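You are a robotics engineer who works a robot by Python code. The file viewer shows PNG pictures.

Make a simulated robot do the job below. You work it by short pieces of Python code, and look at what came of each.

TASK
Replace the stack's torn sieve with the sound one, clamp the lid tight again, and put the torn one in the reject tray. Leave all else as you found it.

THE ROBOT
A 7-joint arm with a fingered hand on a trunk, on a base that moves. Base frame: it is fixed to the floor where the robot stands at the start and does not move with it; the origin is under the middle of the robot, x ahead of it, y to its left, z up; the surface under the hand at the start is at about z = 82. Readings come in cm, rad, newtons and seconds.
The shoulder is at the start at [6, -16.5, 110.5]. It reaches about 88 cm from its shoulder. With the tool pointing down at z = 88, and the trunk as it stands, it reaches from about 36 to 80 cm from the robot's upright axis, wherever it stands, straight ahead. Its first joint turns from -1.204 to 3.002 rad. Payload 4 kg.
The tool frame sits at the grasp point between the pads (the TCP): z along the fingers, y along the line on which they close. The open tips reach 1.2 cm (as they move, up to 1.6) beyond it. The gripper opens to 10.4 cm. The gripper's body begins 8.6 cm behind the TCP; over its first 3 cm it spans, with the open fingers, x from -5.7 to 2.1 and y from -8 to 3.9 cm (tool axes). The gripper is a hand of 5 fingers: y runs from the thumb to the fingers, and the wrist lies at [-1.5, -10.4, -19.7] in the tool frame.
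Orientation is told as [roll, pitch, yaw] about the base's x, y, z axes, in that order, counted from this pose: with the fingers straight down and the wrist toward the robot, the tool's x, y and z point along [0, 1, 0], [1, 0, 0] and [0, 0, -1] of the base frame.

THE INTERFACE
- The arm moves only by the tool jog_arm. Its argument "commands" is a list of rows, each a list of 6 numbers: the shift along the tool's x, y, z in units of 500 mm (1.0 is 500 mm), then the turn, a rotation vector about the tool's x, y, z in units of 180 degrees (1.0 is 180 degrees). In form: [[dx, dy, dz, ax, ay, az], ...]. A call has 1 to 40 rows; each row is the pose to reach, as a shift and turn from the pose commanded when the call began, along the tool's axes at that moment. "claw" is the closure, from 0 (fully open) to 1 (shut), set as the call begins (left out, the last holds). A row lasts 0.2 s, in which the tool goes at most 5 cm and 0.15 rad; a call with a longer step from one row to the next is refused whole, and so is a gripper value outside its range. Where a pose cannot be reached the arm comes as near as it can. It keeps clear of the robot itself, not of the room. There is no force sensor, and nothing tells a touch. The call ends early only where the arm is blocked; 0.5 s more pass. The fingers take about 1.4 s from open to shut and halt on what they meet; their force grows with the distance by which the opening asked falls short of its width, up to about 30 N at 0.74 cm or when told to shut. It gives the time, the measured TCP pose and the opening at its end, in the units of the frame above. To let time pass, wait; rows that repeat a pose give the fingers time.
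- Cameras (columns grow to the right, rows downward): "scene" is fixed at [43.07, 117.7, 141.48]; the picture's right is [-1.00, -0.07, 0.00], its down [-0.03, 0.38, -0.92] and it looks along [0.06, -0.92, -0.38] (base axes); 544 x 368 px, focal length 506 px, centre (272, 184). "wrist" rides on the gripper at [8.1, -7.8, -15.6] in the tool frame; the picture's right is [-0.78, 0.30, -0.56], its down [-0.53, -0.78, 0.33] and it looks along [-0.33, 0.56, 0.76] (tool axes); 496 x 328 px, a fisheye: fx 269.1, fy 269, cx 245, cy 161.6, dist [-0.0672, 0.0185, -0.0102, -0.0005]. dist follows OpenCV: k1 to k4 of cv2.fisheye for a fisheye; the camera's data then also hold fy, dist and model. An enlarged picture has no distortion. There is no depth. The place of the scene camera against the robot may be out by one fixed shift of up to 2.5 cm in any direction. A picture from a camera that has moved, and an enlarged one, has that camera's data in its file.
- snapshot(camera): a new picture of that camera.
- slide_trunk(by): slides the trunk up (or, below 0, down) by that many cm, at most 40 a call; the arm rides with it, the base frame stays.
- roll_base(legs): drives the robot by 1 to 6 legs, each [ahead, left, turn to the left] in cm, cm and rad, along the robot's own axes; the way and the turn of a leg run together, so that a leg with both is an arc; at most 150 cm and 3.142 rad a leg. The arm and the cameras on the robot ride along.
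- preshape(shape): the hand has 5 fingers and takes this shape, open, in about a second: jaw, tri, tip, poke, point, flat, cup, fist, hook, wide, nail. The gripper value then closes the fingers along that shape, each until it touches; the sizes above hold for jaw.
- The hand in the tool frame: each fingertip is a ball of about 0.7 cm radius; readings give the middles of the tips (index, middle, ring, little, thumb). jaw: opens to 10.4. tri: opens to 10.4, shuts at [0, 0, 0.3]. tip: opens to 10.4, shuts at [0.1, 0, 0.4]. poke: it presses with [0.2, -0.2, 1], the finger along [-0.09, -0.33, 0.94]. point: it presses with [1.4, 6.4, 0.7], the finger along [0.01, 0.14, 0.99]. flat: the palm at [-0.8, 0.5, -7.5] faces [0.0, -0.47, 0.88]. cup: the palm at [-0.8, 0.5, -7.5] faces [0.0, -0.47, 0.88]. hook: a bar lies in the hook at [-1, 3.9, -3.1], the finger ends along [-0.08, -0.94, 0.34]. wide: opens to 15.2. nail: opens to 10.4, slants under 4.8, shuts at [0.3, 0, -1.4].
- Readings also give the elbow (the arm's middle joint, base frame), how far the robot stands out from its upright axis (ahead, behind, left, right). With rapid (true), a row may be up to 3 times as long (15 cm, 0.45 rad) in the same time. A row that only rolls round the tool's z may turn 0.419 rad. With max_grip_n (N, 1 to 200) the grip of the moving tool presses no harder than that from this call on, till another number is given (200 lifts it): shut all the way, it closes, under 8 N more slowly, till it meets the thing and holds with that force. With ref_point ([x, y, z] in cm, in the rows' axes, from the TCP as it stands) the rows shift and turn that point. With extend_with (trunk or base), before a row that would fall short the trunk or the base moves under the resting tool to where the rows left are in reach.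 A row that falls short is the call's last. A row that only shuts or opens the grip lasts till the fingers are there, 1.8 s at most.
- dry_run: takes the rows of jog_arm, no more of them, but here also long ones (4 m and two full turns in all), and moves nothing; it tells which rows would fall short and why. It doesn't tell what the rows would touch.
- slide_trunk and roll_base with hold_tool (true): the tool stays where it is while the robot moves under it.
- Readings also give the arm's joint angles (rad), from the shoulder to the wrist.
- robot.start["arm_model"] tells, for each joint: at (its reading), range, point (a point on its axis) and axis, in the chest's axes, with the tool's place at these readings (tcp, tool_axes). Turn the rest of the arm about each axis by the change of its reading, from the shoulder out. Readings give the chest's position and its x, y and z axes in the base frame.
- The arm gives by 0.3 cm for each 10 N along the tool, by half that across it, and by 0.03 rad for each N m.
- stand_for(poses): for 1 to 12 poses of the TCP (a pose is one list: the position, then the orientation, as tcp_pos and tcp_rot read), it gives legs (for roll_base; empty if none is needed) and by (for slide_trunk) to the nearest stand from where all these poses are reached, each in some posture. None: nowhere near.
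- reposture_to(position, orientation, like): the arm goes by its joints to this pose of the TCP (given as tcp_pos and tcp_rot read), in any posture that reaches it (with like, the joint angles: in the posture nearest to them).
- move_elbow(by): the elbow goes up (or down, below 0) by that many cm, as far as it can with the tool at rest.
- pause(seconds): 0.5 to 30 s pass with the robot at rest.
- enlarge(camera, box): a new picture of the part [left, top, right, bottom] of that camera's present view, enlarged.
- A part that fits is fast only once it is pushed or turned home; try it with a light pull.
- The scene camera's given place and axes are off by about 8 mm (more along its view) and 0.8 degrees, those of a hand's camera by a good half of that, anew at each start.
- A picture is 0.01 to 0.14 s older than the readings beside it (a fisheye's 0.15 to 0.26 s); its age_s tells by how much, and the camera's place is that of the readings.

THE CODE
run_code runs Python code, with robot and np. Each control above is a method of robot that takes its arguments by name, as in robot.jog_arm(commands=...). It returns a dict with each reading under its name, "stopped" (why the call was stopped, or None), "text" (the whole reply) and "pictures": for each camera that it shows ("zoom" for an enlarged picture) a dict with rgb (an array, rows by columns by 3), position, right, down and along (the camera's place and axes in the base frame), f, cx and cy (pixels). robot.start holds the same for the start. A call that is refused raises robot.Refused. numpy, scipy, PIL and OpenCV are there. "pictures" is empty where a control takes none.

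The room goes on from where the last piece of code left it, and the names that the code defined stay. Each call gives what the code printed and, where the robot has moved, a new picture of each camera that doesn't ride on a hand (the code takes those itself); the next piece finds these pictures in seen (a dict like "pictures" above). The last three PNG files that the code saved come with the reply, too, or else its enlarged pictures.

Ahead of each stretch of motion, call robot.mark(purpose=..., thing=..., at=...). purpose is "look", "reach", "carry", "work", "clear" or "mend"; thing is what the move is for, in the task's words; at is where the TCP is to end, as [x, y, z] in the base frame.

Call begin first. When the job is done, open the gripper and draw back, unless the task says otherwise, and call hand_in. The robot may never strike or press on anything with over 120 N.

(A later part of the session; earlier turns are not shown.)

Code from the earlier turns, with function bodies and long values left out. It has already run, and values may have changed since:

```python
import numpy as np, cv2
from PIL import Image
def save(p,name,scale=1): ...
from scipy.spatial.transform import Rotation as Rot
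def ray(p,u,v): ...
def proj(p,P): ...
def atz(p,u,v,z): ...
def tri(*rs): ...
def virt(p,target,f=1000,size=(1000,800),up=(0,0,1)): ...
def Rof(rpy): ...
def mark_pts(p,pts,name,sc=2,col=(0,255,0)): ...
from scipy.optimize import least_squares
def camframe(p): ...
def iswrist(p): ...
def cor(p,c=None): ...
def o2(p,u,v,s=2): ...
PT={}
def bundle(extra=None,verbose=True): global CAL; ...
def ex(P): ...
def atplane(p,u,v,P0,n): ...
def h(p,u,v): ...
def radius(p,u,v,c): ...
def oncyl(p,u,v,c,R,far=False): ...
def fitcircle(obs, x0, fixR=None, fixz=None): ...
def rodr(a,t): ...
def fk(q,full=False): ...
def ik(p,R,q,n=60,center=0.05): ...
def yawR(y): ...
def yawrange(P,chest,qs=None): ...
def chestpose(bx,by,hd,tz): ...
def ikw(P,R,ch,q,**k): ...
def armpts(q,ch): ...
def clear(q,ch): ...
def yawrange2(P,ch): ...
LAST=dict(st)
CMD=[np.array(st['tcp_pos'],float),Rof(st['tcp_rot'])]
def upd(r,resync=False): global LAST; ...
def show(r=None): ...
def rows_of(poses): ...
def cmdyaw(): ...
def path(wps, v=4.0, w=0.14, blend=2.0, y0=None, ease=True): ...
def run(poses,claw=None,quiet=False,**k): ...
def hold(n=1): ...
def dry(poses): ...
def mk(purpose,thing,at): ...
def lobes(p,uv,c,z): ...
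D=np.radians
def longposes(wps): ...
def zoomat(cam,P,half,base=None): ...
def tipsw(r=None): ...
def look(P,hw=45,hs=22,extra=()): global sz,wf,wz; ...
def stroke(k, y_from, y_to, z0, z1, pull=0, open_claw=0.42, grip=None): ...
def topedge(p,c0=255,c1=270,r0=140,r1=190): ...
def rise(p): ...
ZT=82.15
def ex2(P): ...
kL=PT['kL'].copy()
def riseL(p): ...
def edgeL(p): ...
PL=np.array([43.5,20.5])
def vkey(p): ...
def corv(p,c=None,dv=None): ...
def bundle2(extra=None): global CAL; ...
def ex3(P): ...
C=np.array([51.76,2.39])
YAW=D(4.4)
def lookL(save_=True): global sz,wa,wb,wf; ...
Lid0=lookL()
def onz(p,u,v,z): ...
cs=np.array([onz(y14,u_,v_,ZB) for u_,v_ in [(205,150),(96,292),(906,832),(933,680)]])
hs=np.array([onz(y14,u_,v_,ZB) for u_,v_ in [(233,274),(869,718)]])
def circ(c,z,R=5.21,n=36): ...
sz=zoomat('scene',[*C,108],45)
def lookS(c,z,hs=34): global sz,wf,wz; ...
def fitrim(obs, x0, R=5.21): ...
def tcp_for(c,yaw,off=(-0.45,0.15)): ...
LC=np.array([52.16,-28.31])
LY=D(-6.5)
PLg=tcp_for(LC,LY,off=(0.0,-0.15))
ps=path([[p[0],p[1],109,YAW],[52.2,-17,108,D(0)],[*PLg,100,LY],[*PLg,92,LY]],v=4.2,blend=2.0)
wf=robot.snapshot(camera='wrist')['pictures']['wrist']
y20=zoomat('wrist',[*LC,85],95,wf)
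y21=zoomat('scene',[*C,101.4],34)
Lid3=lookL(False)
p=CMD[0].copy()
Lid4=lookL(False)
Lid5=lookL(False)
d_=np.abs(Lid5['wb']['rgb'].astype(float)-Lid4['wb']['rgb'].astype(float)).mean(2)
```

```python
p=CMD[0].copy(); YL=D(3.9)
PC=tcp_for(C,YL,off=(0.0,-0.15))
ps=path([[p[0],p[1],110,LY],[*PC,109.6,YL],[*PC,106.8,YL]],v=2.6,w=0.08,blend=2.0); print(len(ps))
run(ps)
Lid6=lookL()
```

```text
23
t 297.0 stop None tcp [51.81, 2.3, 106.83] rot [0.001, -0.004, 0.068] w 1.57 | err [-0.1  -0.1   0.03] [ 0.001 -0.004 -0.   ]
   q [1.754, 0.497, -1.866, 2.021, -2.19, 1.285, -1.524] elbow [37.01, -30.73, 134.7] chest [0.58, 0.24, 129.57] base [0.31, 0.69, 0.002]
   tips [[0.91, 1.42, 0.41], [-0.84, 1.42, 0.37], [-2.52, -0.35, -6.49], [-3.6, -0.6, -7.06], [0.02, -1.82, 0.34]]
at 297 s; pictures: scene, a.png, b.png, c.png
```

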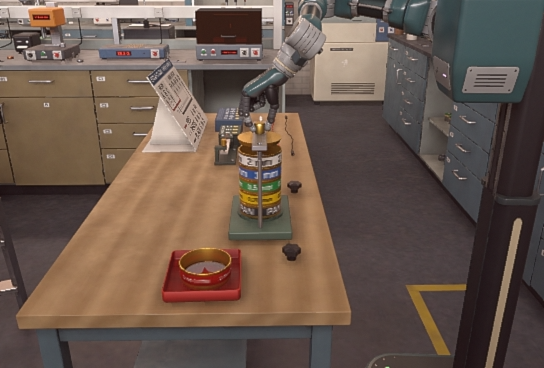

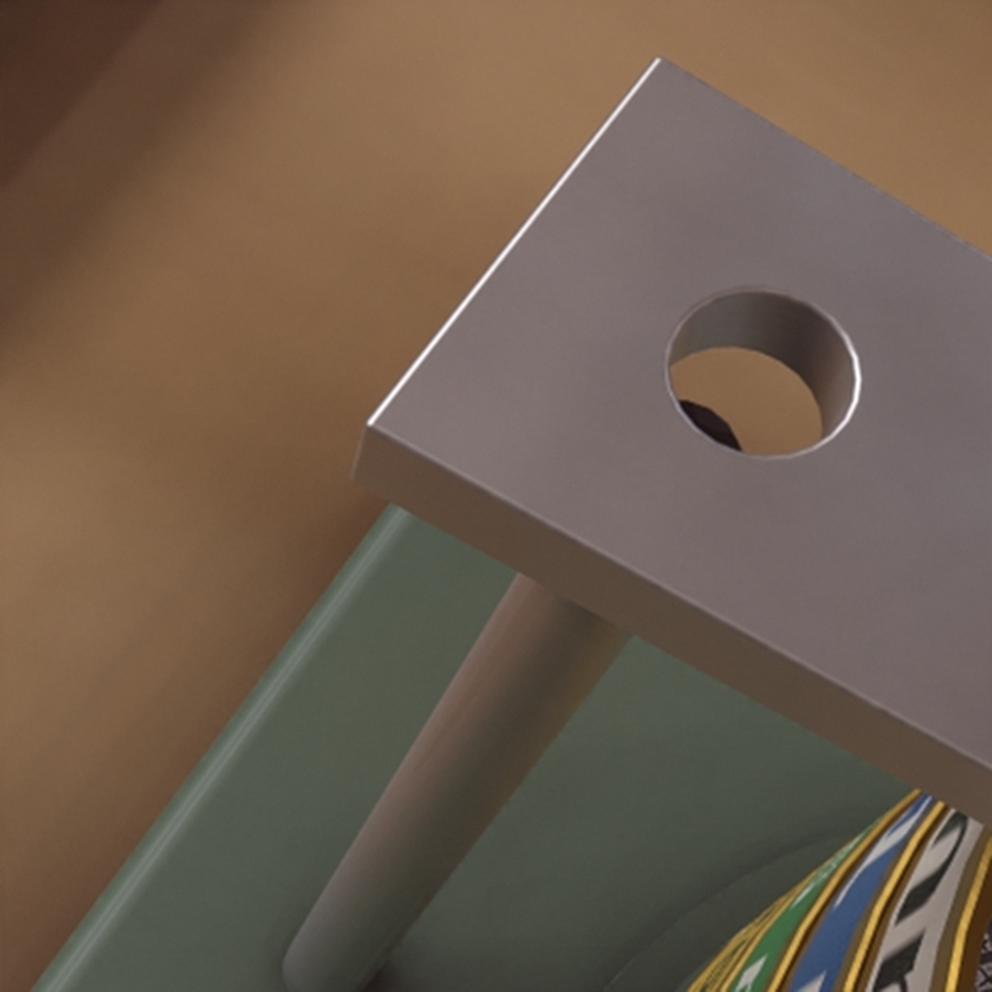

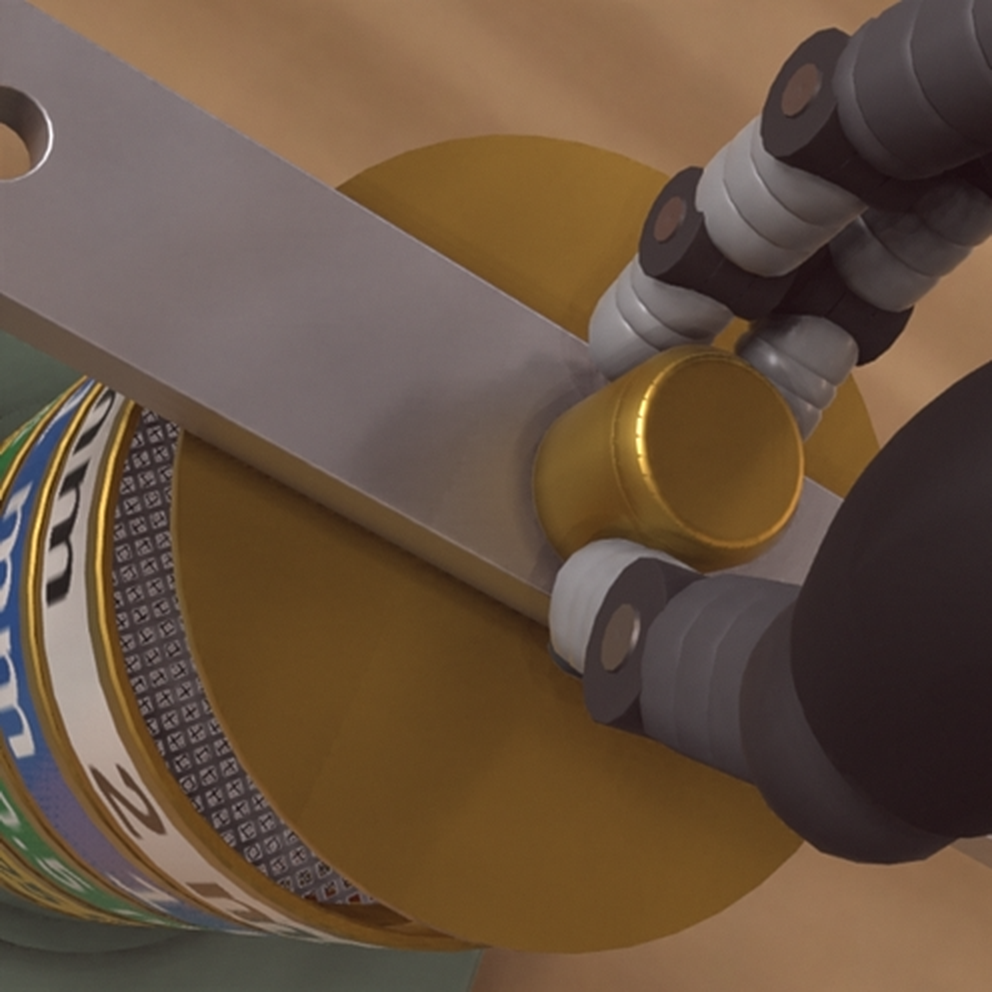

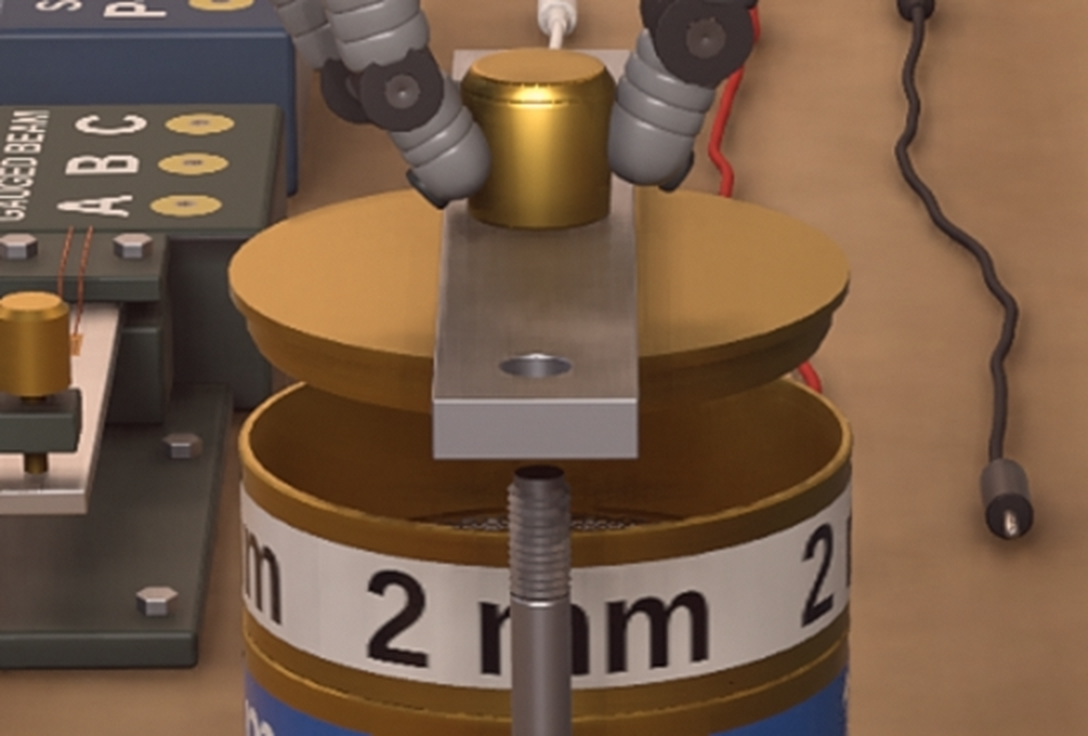

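```python
pL=PT['pL'].copy();pR=PT['pR'].copy()
def lidfit(sobs,wobs,postobs,x0):
    M={'L1':[-1.565,10.16,0],'L2':[1.565,10.16,0],'R1':[-1.565,-10.16,0],'R2':[1.565,-10.16,0],'hL':[0,8.485,0],'K':[0,0,2.45]}
    def res(x):
        R=Rot.from_euler('xyz',x[3:6]).as_matrix();out=[]
        for p,k,u_,v_ in sobs: out+=list((proj(cor(p),x[:3]+R@M[k])-[(u_+.5)/2-.5,(v_+.5)/2-.5])/0.7)
        for p,k,u_,v_ in wobs: out+=list((proj(cor(p),x[:3]+R@M[k]-x[6:9])-[(u_+.5)/2-.5,(v_+.5)/2-.5])/1.5)
        for p,kind,u_,v_ in postobs:
            o,d=h(p,u_,v_);o=o+x[6:9]
            if kind=='side':
                dd=d[:2]/np.linalg.norm(d[:2]);w_=pL[:2]-o[:2]; out.append((abs(dd[0]*w_[1]-dd[1]*w_[0])-x[9])/0.02)
            elif kind=='top':
                P=o+d*(pL[2]-o[2])/d[2]; out.append((np.linalg.norm(P[:2]-pL[:2])-0.39)/0.03)
        out+=list(x[6:9]/0.12)+[(x[9]-0.49)/0.03]
        return np.array(out)
    s=least_squares(res,np.array([*x0,0,0,D(4.4),0,0,0,0.49])); x=s.x
    R=Rot.from_euler('xyz',x[3:6]).as_matrix()
    hl=x[:3]+R@[0,8.485,-0.95];hr=x[:3]+R@[0,-8.485,-0.95]
    print('pos',x[:3].round(2),'rpy',np.degrees(x[3:6]).round(2),'view',x[6:].round(2),'cost',round(s.cost,1)); print(' holeL-post',(hl-pL).round(2),'holeR-post',(hr-pR).round(2)); return x,hl-pL,hr-pR
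A=Lid0
lidfit([(A['sz'],k,a,b) for k,a,b in [('L2',444,563),('L1',647,563),('R2',459,194),('R1',636,193),('K',545,222)]],
 [(A['wa'],k,a,b) for k,a,b in [('L2',661,63),('L1',373,434),('hL',767,380)]]+[(A['wb'],'K',713,462)],
 [(A['wa'],k,a,b) for k,a,b in [('side',537,593),('side',644,655),('side',335,910),('side',415,930),('top',735,322),('top',815,384),('top',875,330),('top',800,266)]],[*C,102.65])
A=Lid6
xx,eL,eR=lidfit([(A['sz'],k,a,b) for k,a,b in [('L2',434,399),('L1',638,399),('R2',454,51),('R1',630,51),('hL',536,366),('K',539,66)]],
 [(A['wa'],k,a,b) for k,a,b in [('L2',659,58),('L1',369,425),('hL',764,371)]]+[(A['wb'],'K',722,450)],
 [(A['wa'],k,a,b) for k,a,b in [('side',518,576),('side',632,636),('side',290,955),('side',385,965),('top',695,403),('top',730,428)]],[*C,105.3])
```

```text
pos [ 51.67   2.39 102.66] rpy [ 0.14 -0.    4.56] view [ 0.05 -0.04  0.11  0.45] cost 13.9
 holeL-post [-0.09  0.   -1.83] holeR-post [-0.08  0.01 -1.87]
pos [ 51.78   2.25 105.3 ] rpy [0.13 0.02 4.4 ] view [-0.12 -0.06  0.25  0.47] cost 13.5
 holeL-post [ 0.05 -0.14  0.8 ] holeR-post [ 0.01 -0.13  0.77]
at 297 s; pictures: none, as the robot has not moved
```

```python
p=CMD[0].copy()
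run([(p+[-0.03,0.14,-dz],CMD[1].copy()) for dz in (0.3,0.55)])
Lid7=lookL()
```

```text
t 297.7 stop None tcp [51.78, 2.65, 106.23] rot [0.001, -0.004, 0.068] w 1.59 | err [-0.1   0.11 -0.02] [ 0.001 -0.004 -0.   ]
   q [1.742, 0.489, -1.873, 2.019, -2.206, 1.285, -1.511] elbow [36.95, -30.07, 134.44] chest [0.58, 0.24, 129.57] base [0.31, 0.69, 0.002]
   tips [[0.91, 1.42, 0.41], [-0.82, 1.38, 0.24], [-2.52, -0.35, -6.49], [-3.6, -0.6, -7.06], [0.02, -1.82, 0.34]]
at 298 s; pictures: scene, a.png, b.png, c.png
```

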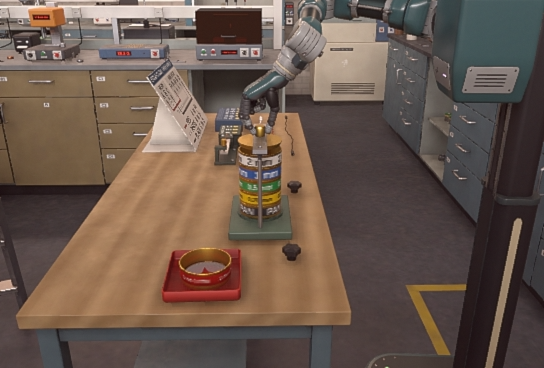

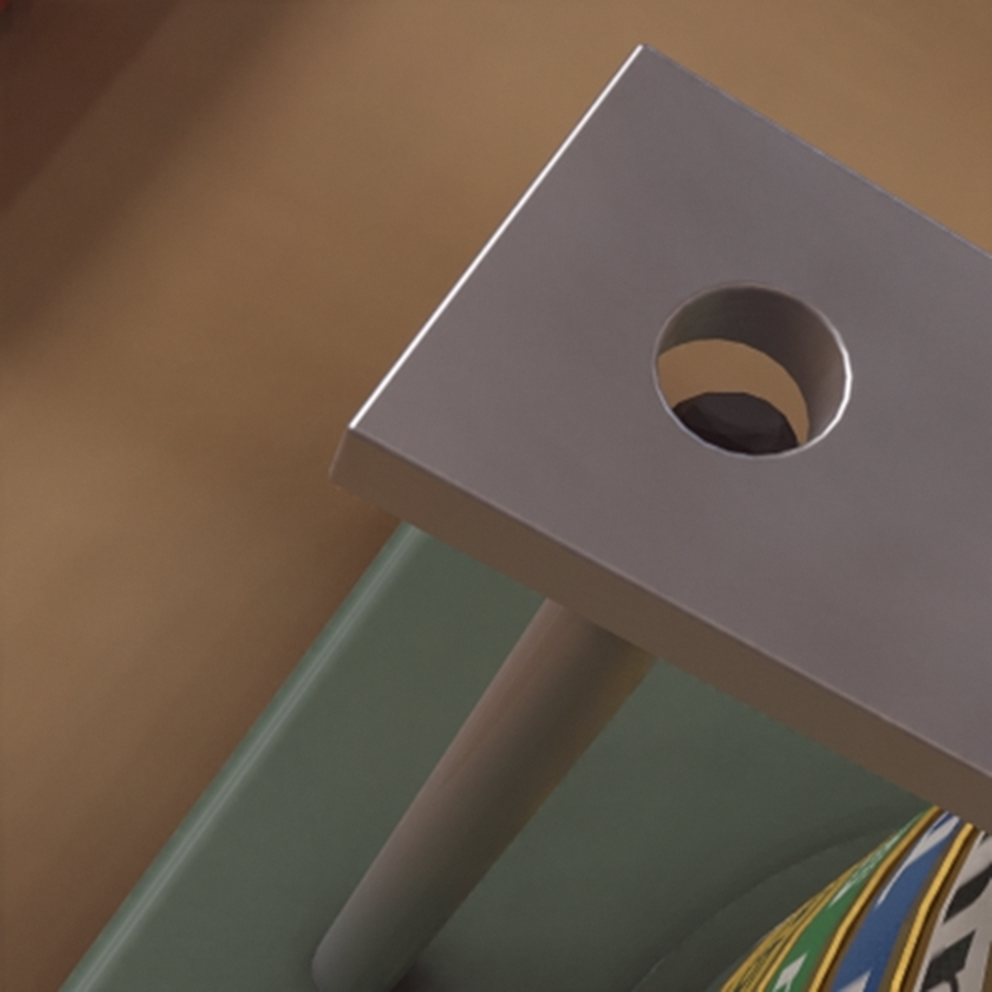

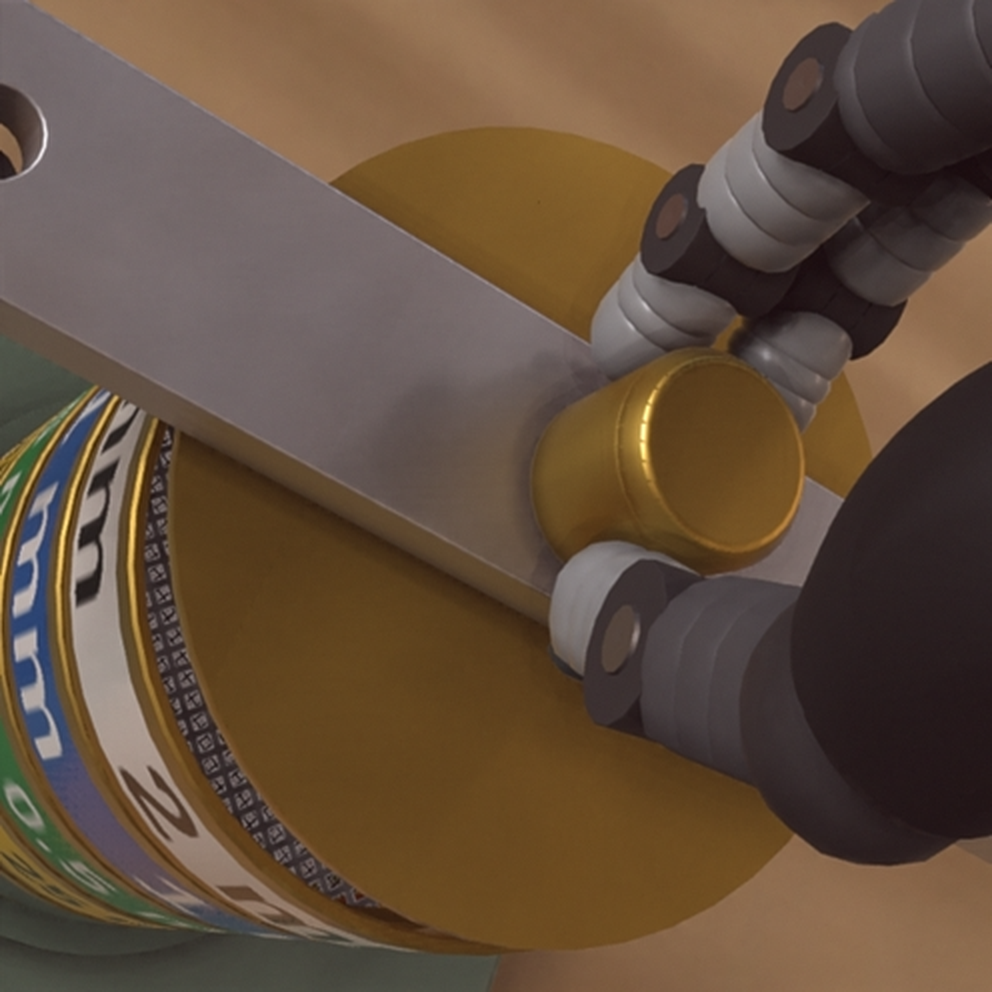

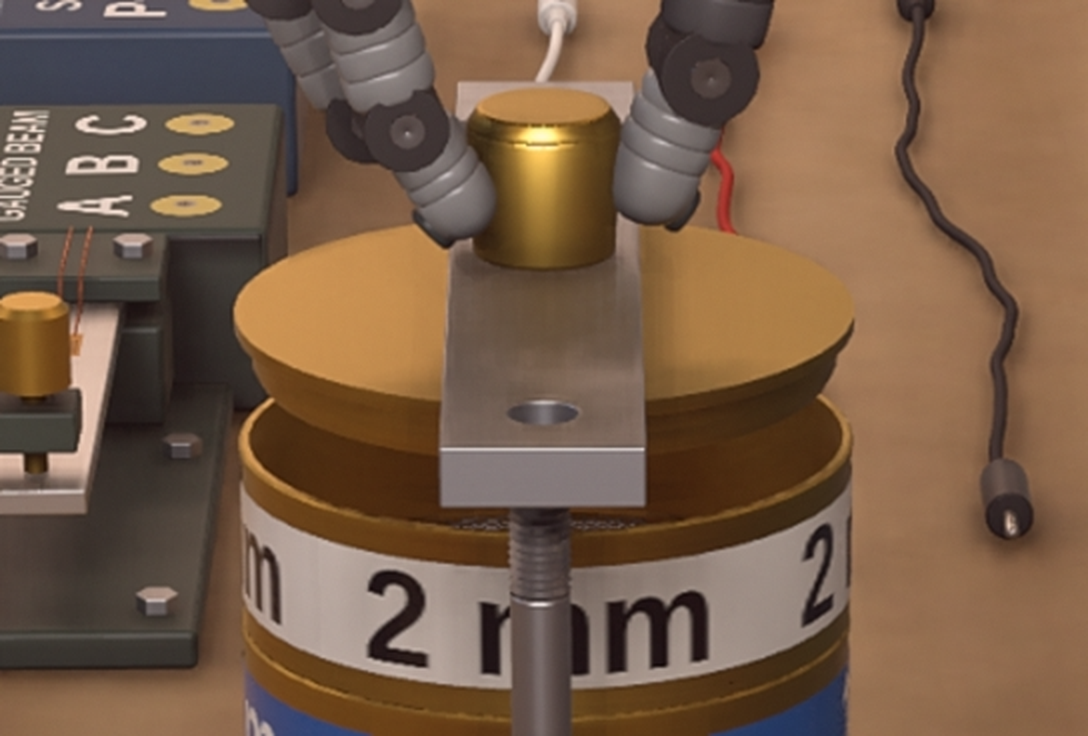

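```python
A=Lid7
xx,eL,eR=lidfit([(A['sz'],k,a,b) for k,a,b in [('L2',441,448),('L1',646,448),('R2',458,83),('R1',634,83),('hL',543,413),('K',544,105)]],
 [(A['wa'],k,a,b) for k,a,b in [('L2',642,45),('L1',351,429),('hL',752,370)]]+[(A['wb'],'K',724,453)],
 [(A['wa'],k,a,b) for k,a,b in [('side',548,601),('side',657,657),('side',316,952),('side',410,968),('top',690,400),('top',730,391),('top',775,406)]],[*C,104.7])
print(Lid7['wa'].get('age_s'),Lid7['sz'].get('age_s'))
Lid7b=lookL(False)
print(np.abs(Lid7b['wa']['rgb'].astype(float)-Lid7['wa']['rgb']).mean())
```

```text
pos [ 51.67   2.6  104.72] rpy [-0.35 -0.3   4.49] view [-0.01 -0.01  0.06  0.47] cost 16.7
 holeL-post [-0.07  0.2   0.15] holeR-post [-0.08  0.21  0.26]
0.187 0.036
3.1369775407561566
at 298 s; pictures: 467_zoom.png, 468_zoom.png, 469_zoom.png
```

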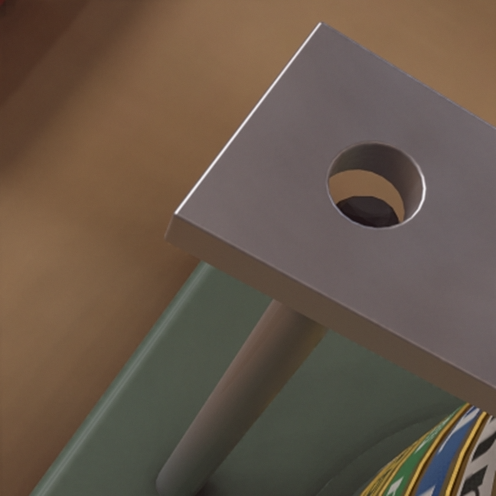

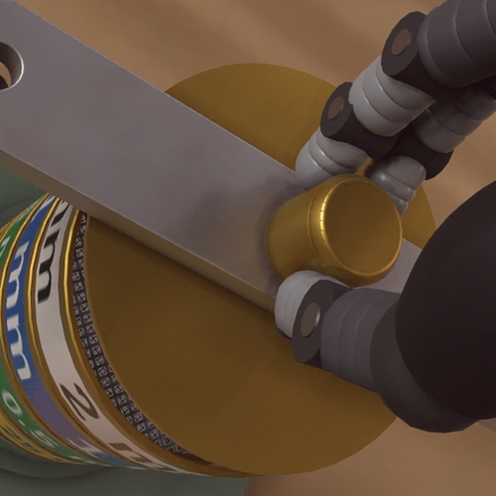

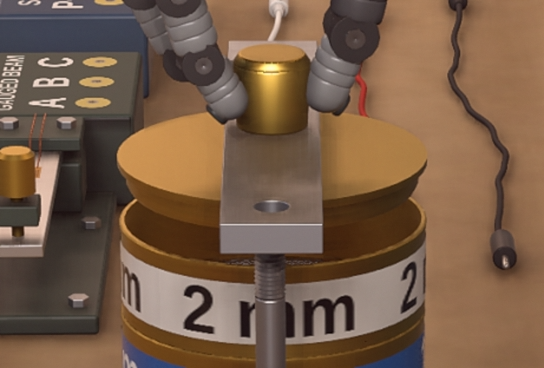

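```python
p=CMD[0].copy()
run([(p+[0.06,-0.16,-dz],CMD[1].copy()) for dz in (0.0,0.12,0.3,0.5,0.65)])
Lid8=lookL()
```

```text
t 299.0 stop None tcp [51.93, 2.33, 105.51] rot [0.001, -0.004, 0.067] w 1.59 | err [-0.01 -0.05 -0.09] [ 0.001 -0.004 -0.001]
   q [1.73, 0.492, -1.88, 2.018, -2.225, 1.278, -1.508] elbow [36.77, -30.32, 133.96] chest [0.58, 0.24, 129.57] base [0.31, 0.69, 0.002]
   tips [[0.91, 1.42, 0.41], [-0.82, 1.38, 0.24], [-2.52, -0.35, -6.49], [-3.6, -0.6, -7.06], [0.02, -1.82, 0.34]]
at 299 s; pictures: scene, a.png, b.png, c.png
```

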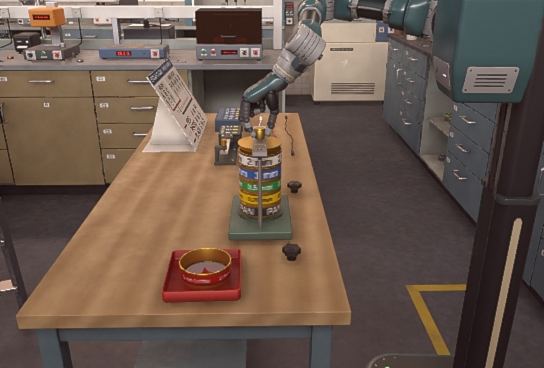

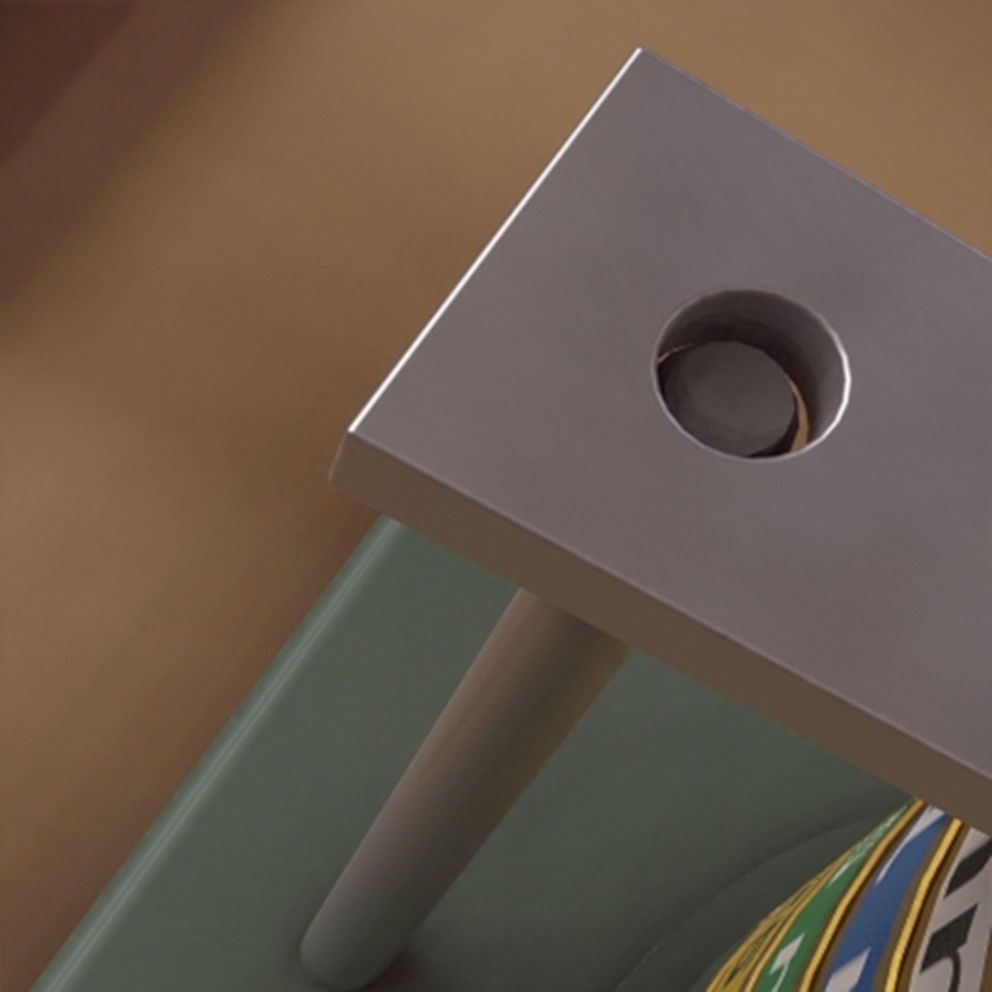

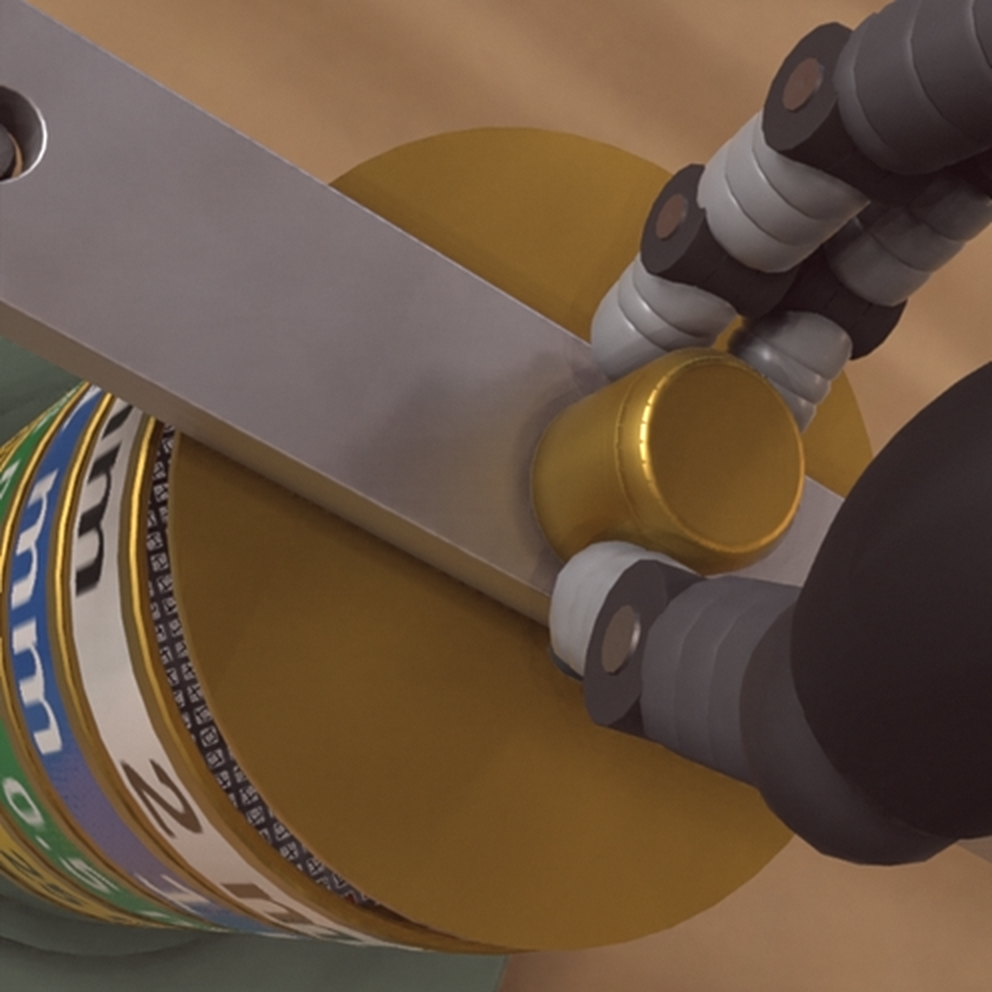

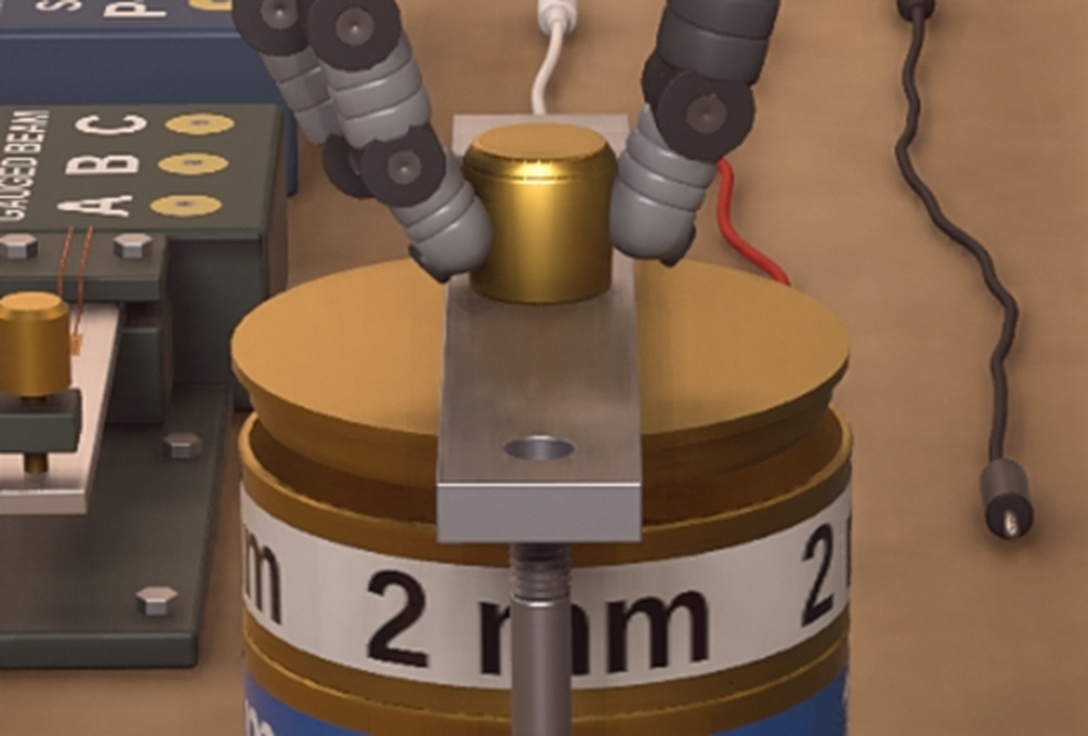

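```python
p=CMD[0].copy()
run([(p+[-0.02,0.02,-dz],CMD[1].copy()) for dz in (0.3,0.6,0.9,1.2,1.45,1.65)])
Lid9=lookL()
```

```text
t 300.3 stop None tcp [51.97, 2.39, 104.12] rot [0.0, -0.006, 0.068] w 1.6 | err [ 0.05 -0.01  0.17] [ 0.    -0.006 -0.   ]
   q [1.702, 0.487, -1.897, 2.009, -2.262, 1.265, -1.494] elbow [37.37, -30.02, 132.97] chest [0.55, 0.24, 129.57] base [0.31, 0.69, 0.002]
   tips [[0.91, 1.42, 0.41], [-0.98, 1.42, 0.34], [-2.52, -0.35, -6.49], [-3.6, -0.6, -7.06], [0.02, -1.82, 0.34]]
at 300 s; pictures: scene, a.png, b.png, c.png
```

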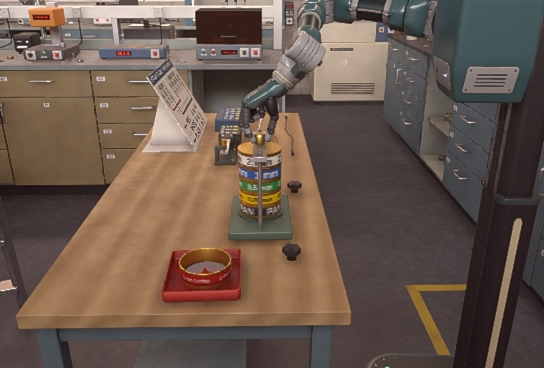

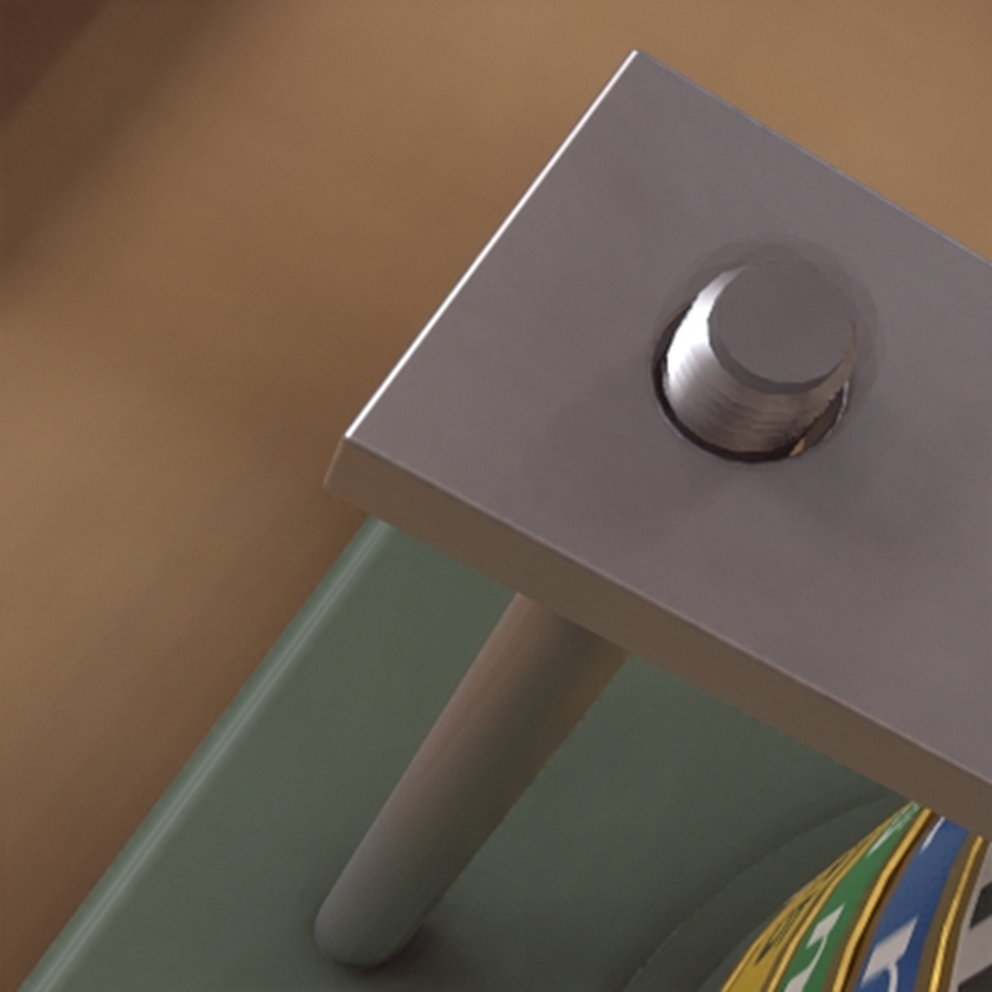

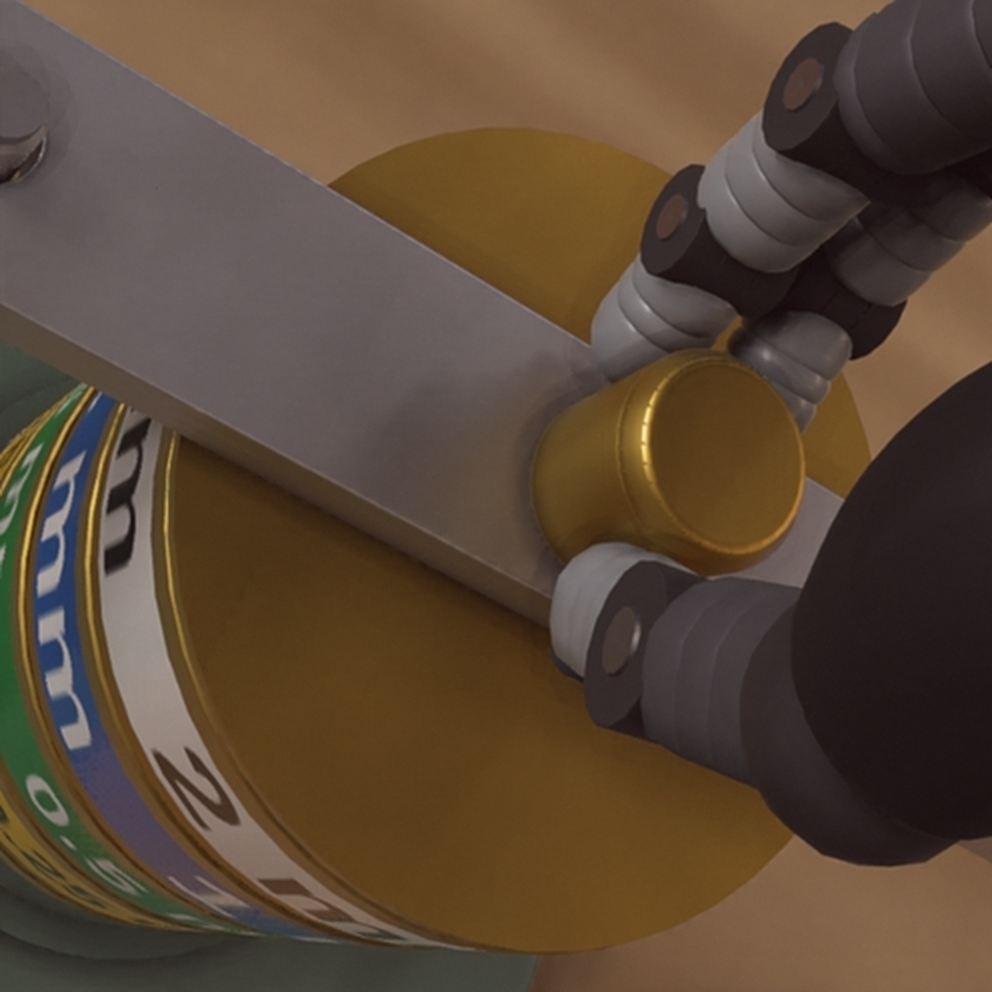

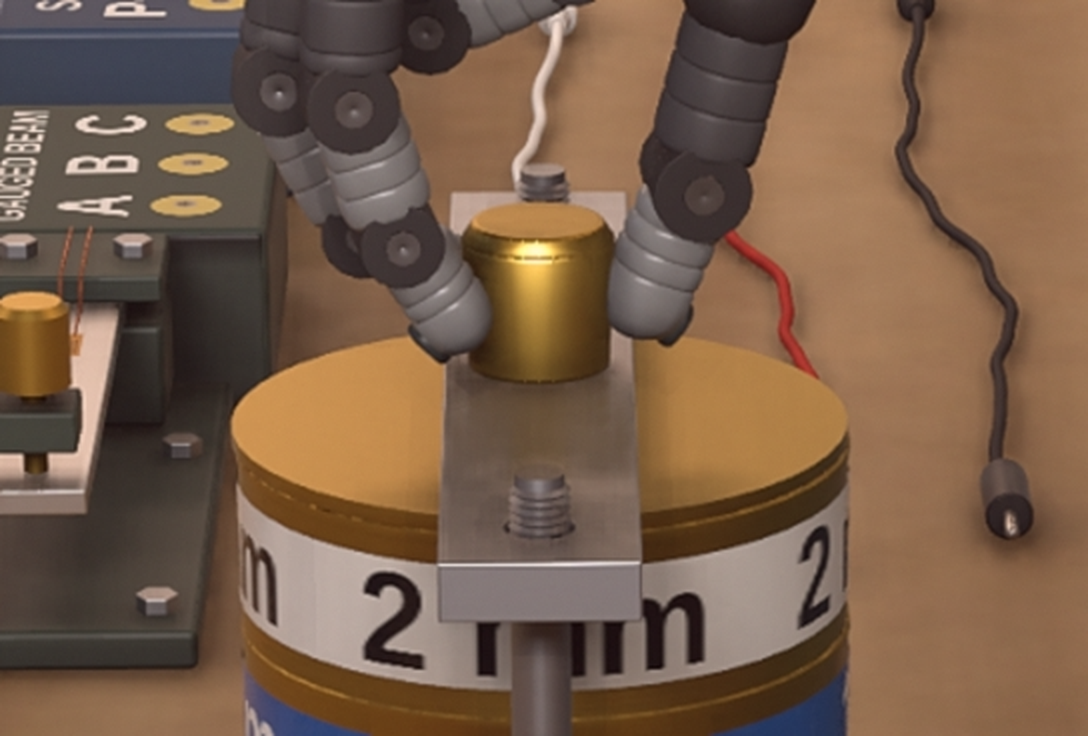

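```python
p=CMD[0].copy()
mk('clear','lid',[p[0],p[1],109.5])
run(hold(1),claw=0.42,quiet=True)
mk('reach','left clamp knob',[*PL,84.45])
ps=path([[p[0],p[1],110,YL],[44,19,109,D(30)],[*PL,100,D(34)],[*PL,89.5,D(34)]],v=4.2,blend=2.5)
run(ps)
look([*PL,85],hw=40,extra=[[*PL,ZT+2.83]])
save(robot.enlarge(camera='scene',box=[222,118,298,170])['pictures']['zoom'],'a.png',2)
```

```text
t 305.1 stop None tcp [43.44, 20.47, 89.44] rot [-0.001, 0.0, 0.595] w 6.07 | err [-0.06 -0.03 -0.06] [-0.001 -0.001  0.002]
   q [1.395, 0.035, -2.028, 1.723, -2.559, 1.018, -1.599] elbow [39.46, -15.22, 122.6] chest [0.61, 0.34, 129.65] base [0.31, 0.69, 0.002]
   tips [[0.9, 3.75, 0.39], [-0.91, 3.69, 0.35], [-2.48, -0.76, -5.5], [-3.74, -0.86, -6.25], [-0.07, -3.77, 0.28]]
at 305 s; pictures: scene, b.png, c.png, a.png
```

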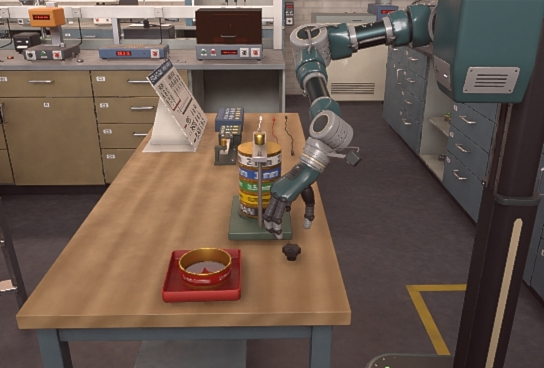

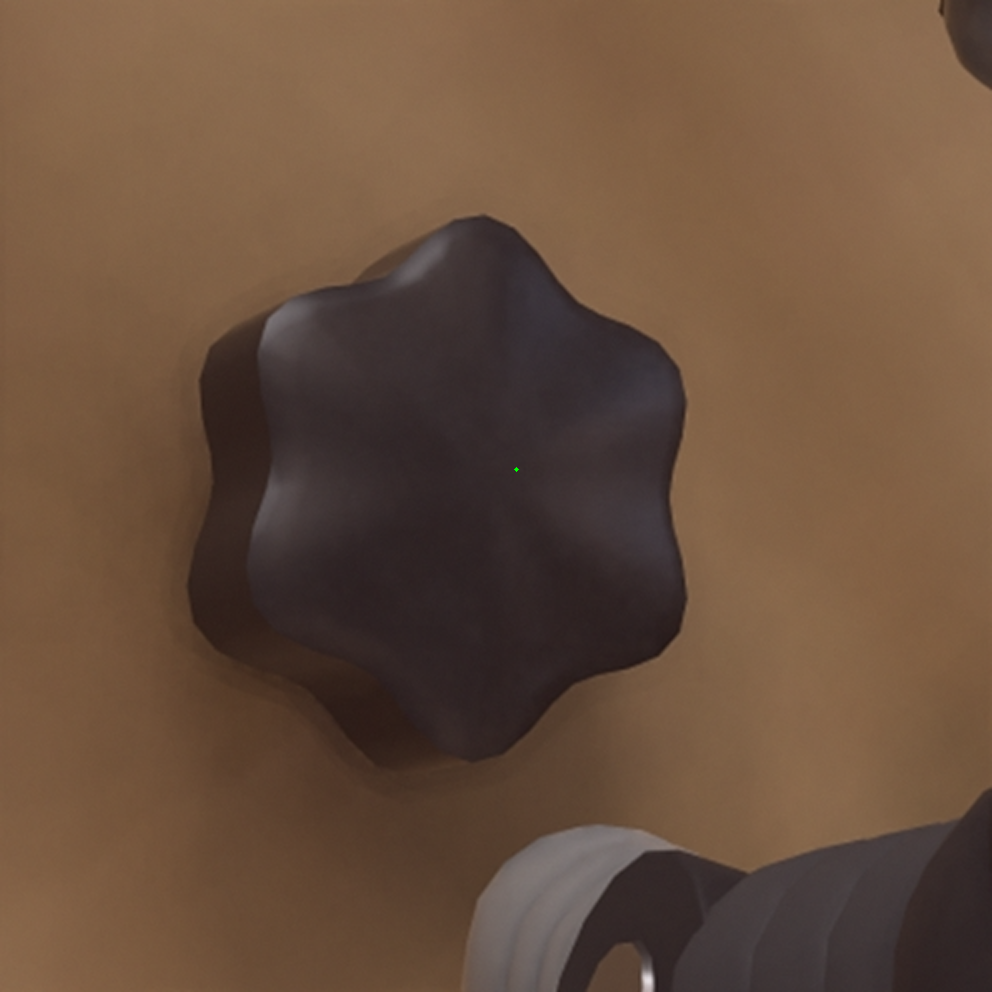

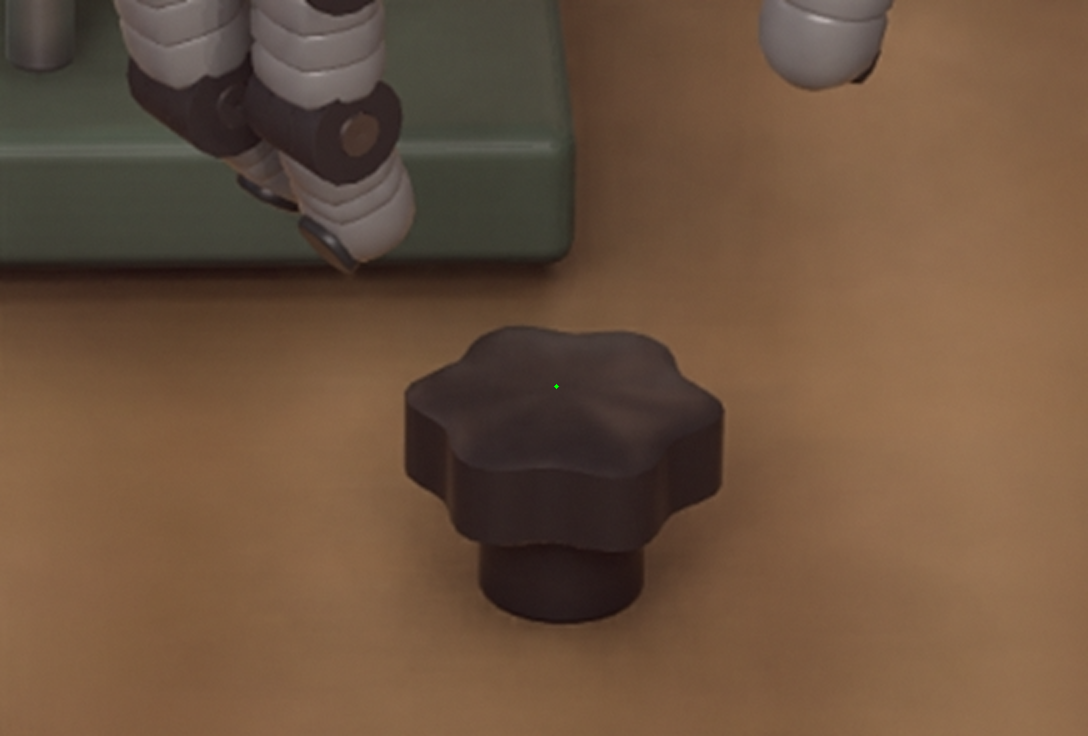

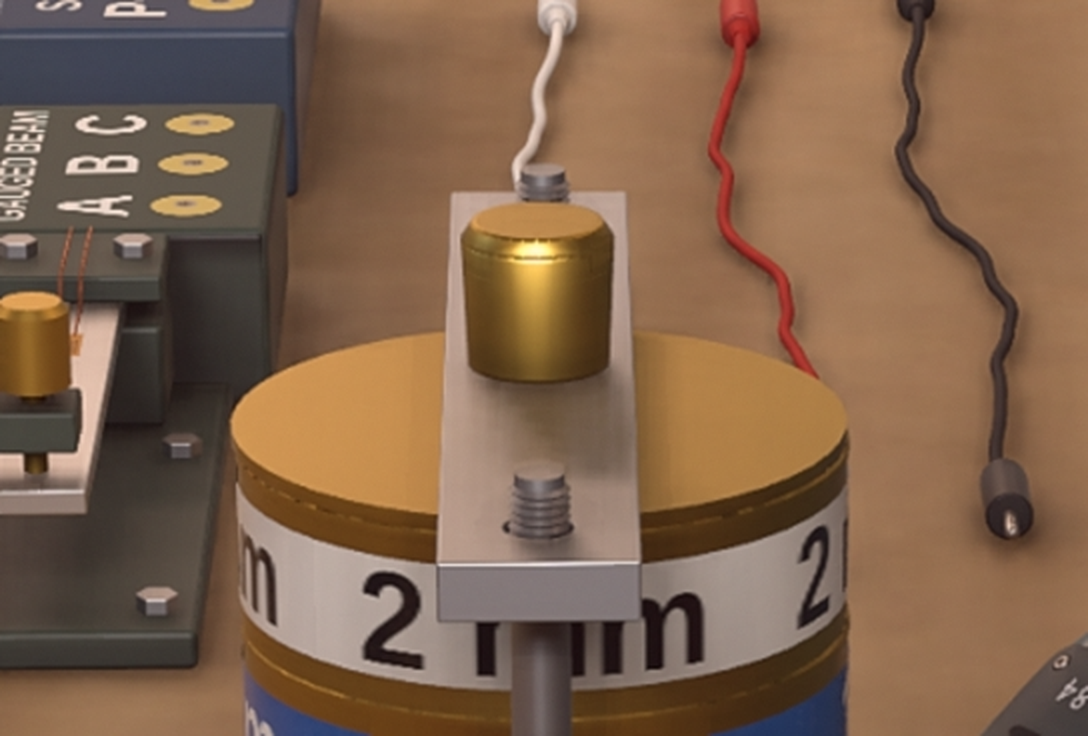

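```python
kc=onz(wz,497,478,ZT+2.83); print(kc, lobes(wz,[(482,215),(678,370),(680,630),(475,760),(255,605),(270,315)],kc,ZT+2.55))
g=tcp_for(kc,D(34),off=(0.03,-0.08)); print(g)
run(path([[*g,84.5,D(33)]],v=2.2))
run(hold(1),claw=1.0,max_grip_n=15)
def lookK(P):
    global wf,wk,sz
    wf=robot.snapshot(camera='wrist')['pictures']['wrist']
    wk=robot.enlarge(camera='wrist',box=[190,160,300,270])['pictures']['zoom']; save(wk,'b.png',2)
    sz=zoomat('scene',P,22); save(sz,'c.png',2)
    return dict(wf=wf,wk=wk,sz=sz,r=LAST,cmd=CMD[0].copy())
K0=lookK([*PL,85]); save(K0['wk'],'a.png',2)
if 2.2<LAST['grip_width']<3.8:
    mk('carry','left clamp knob',[*pL[:2],105.6])
    gp=tcp_for(pL,D(33),off=(0.03,-0.08))
    run(path([[*g,109,D(33)],[*gp,109,D(33)],[*gp,106.5,D(33)]],v=3.2,blend=2.0))
    K1=lookK(kL)
```

```text
[43.31908282 20.52368714 84.98      ] [(58, np.float64(2.13)), (58, np.float64(2.09)), (58, np.float64(2.06)), (57, np.float64(2.04)), (56, np.float64(2.08)), (55, np.float64(2.13))]
[43.40218161 20.54355145]
t 306.3 stop None tcp [43.36, 20.58, 84.55] rot [0.002, 0.002, 0.58] w 6.07 | err [-0.04  0.04  0.05] [0.001 0.003 0.004]
   q [1.295, 0.01, -2.073, 1.62, -2.648, 0.974, -1.566] elbow [38.8, -14.3, 119.21] chest [0.61, 0.34, 129.65] base [0.31, 0.69, 0.002]
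   tips [[0.9, 3.75, 0.39], [-0.91, 3.69, 0.35], [-2.48, -0.76, -5.5], [-3.74, -0.86, -6.25], [-0.07, -3.77, 0.28]]
t 308.3 stop None tcp [43.35, 20.57, 84.56] rot [0.0, 0.002, 0.58] w 3.2 | err [-0.05  0.03  0.06] [-0.001  0.002  0.004]
   q [1.295, 0.01, -2.073, 1.621, -2.649, 0.976, -1.566] elbow [38.8, -14.3, 119.21] chest [0.61, 0.35, 129.65] base [0.31, 0.69, 0.002]
   tips [[0.94, 2.25, 0.33], [-0.85, 2.17, 0.37], [-2.55, -0.7, -6.15], [-3.64, -0.77, -6.68], [0.01, -2.53, 0.31]]
t 311.6 stop None tcp [51.16, 10.91, 106.48] rot [0.002, 0.002, 0.582] w 3.2 | err [-0.01  0.04 -0.02] [0.001 0.003 0.006]
   q [1.703, 0.387, -1.819, 1.897, -2.117, 1.004, -1.99] elbow [38.68, -26.9, 133.28] chest [0.7, 0.25, 129.56] base [0.31, 0.69, 0.002]
   tips [[0.84, 2.13, 0.42], [-0.92, 2.22, 0.39], [-2.52, -0.51, -6.6], [-3.76, -0.59, -7.13], [0.01, -2.53, 0.31]]
at 312 s; pictures: scene, a.png, b.png, c.png
```

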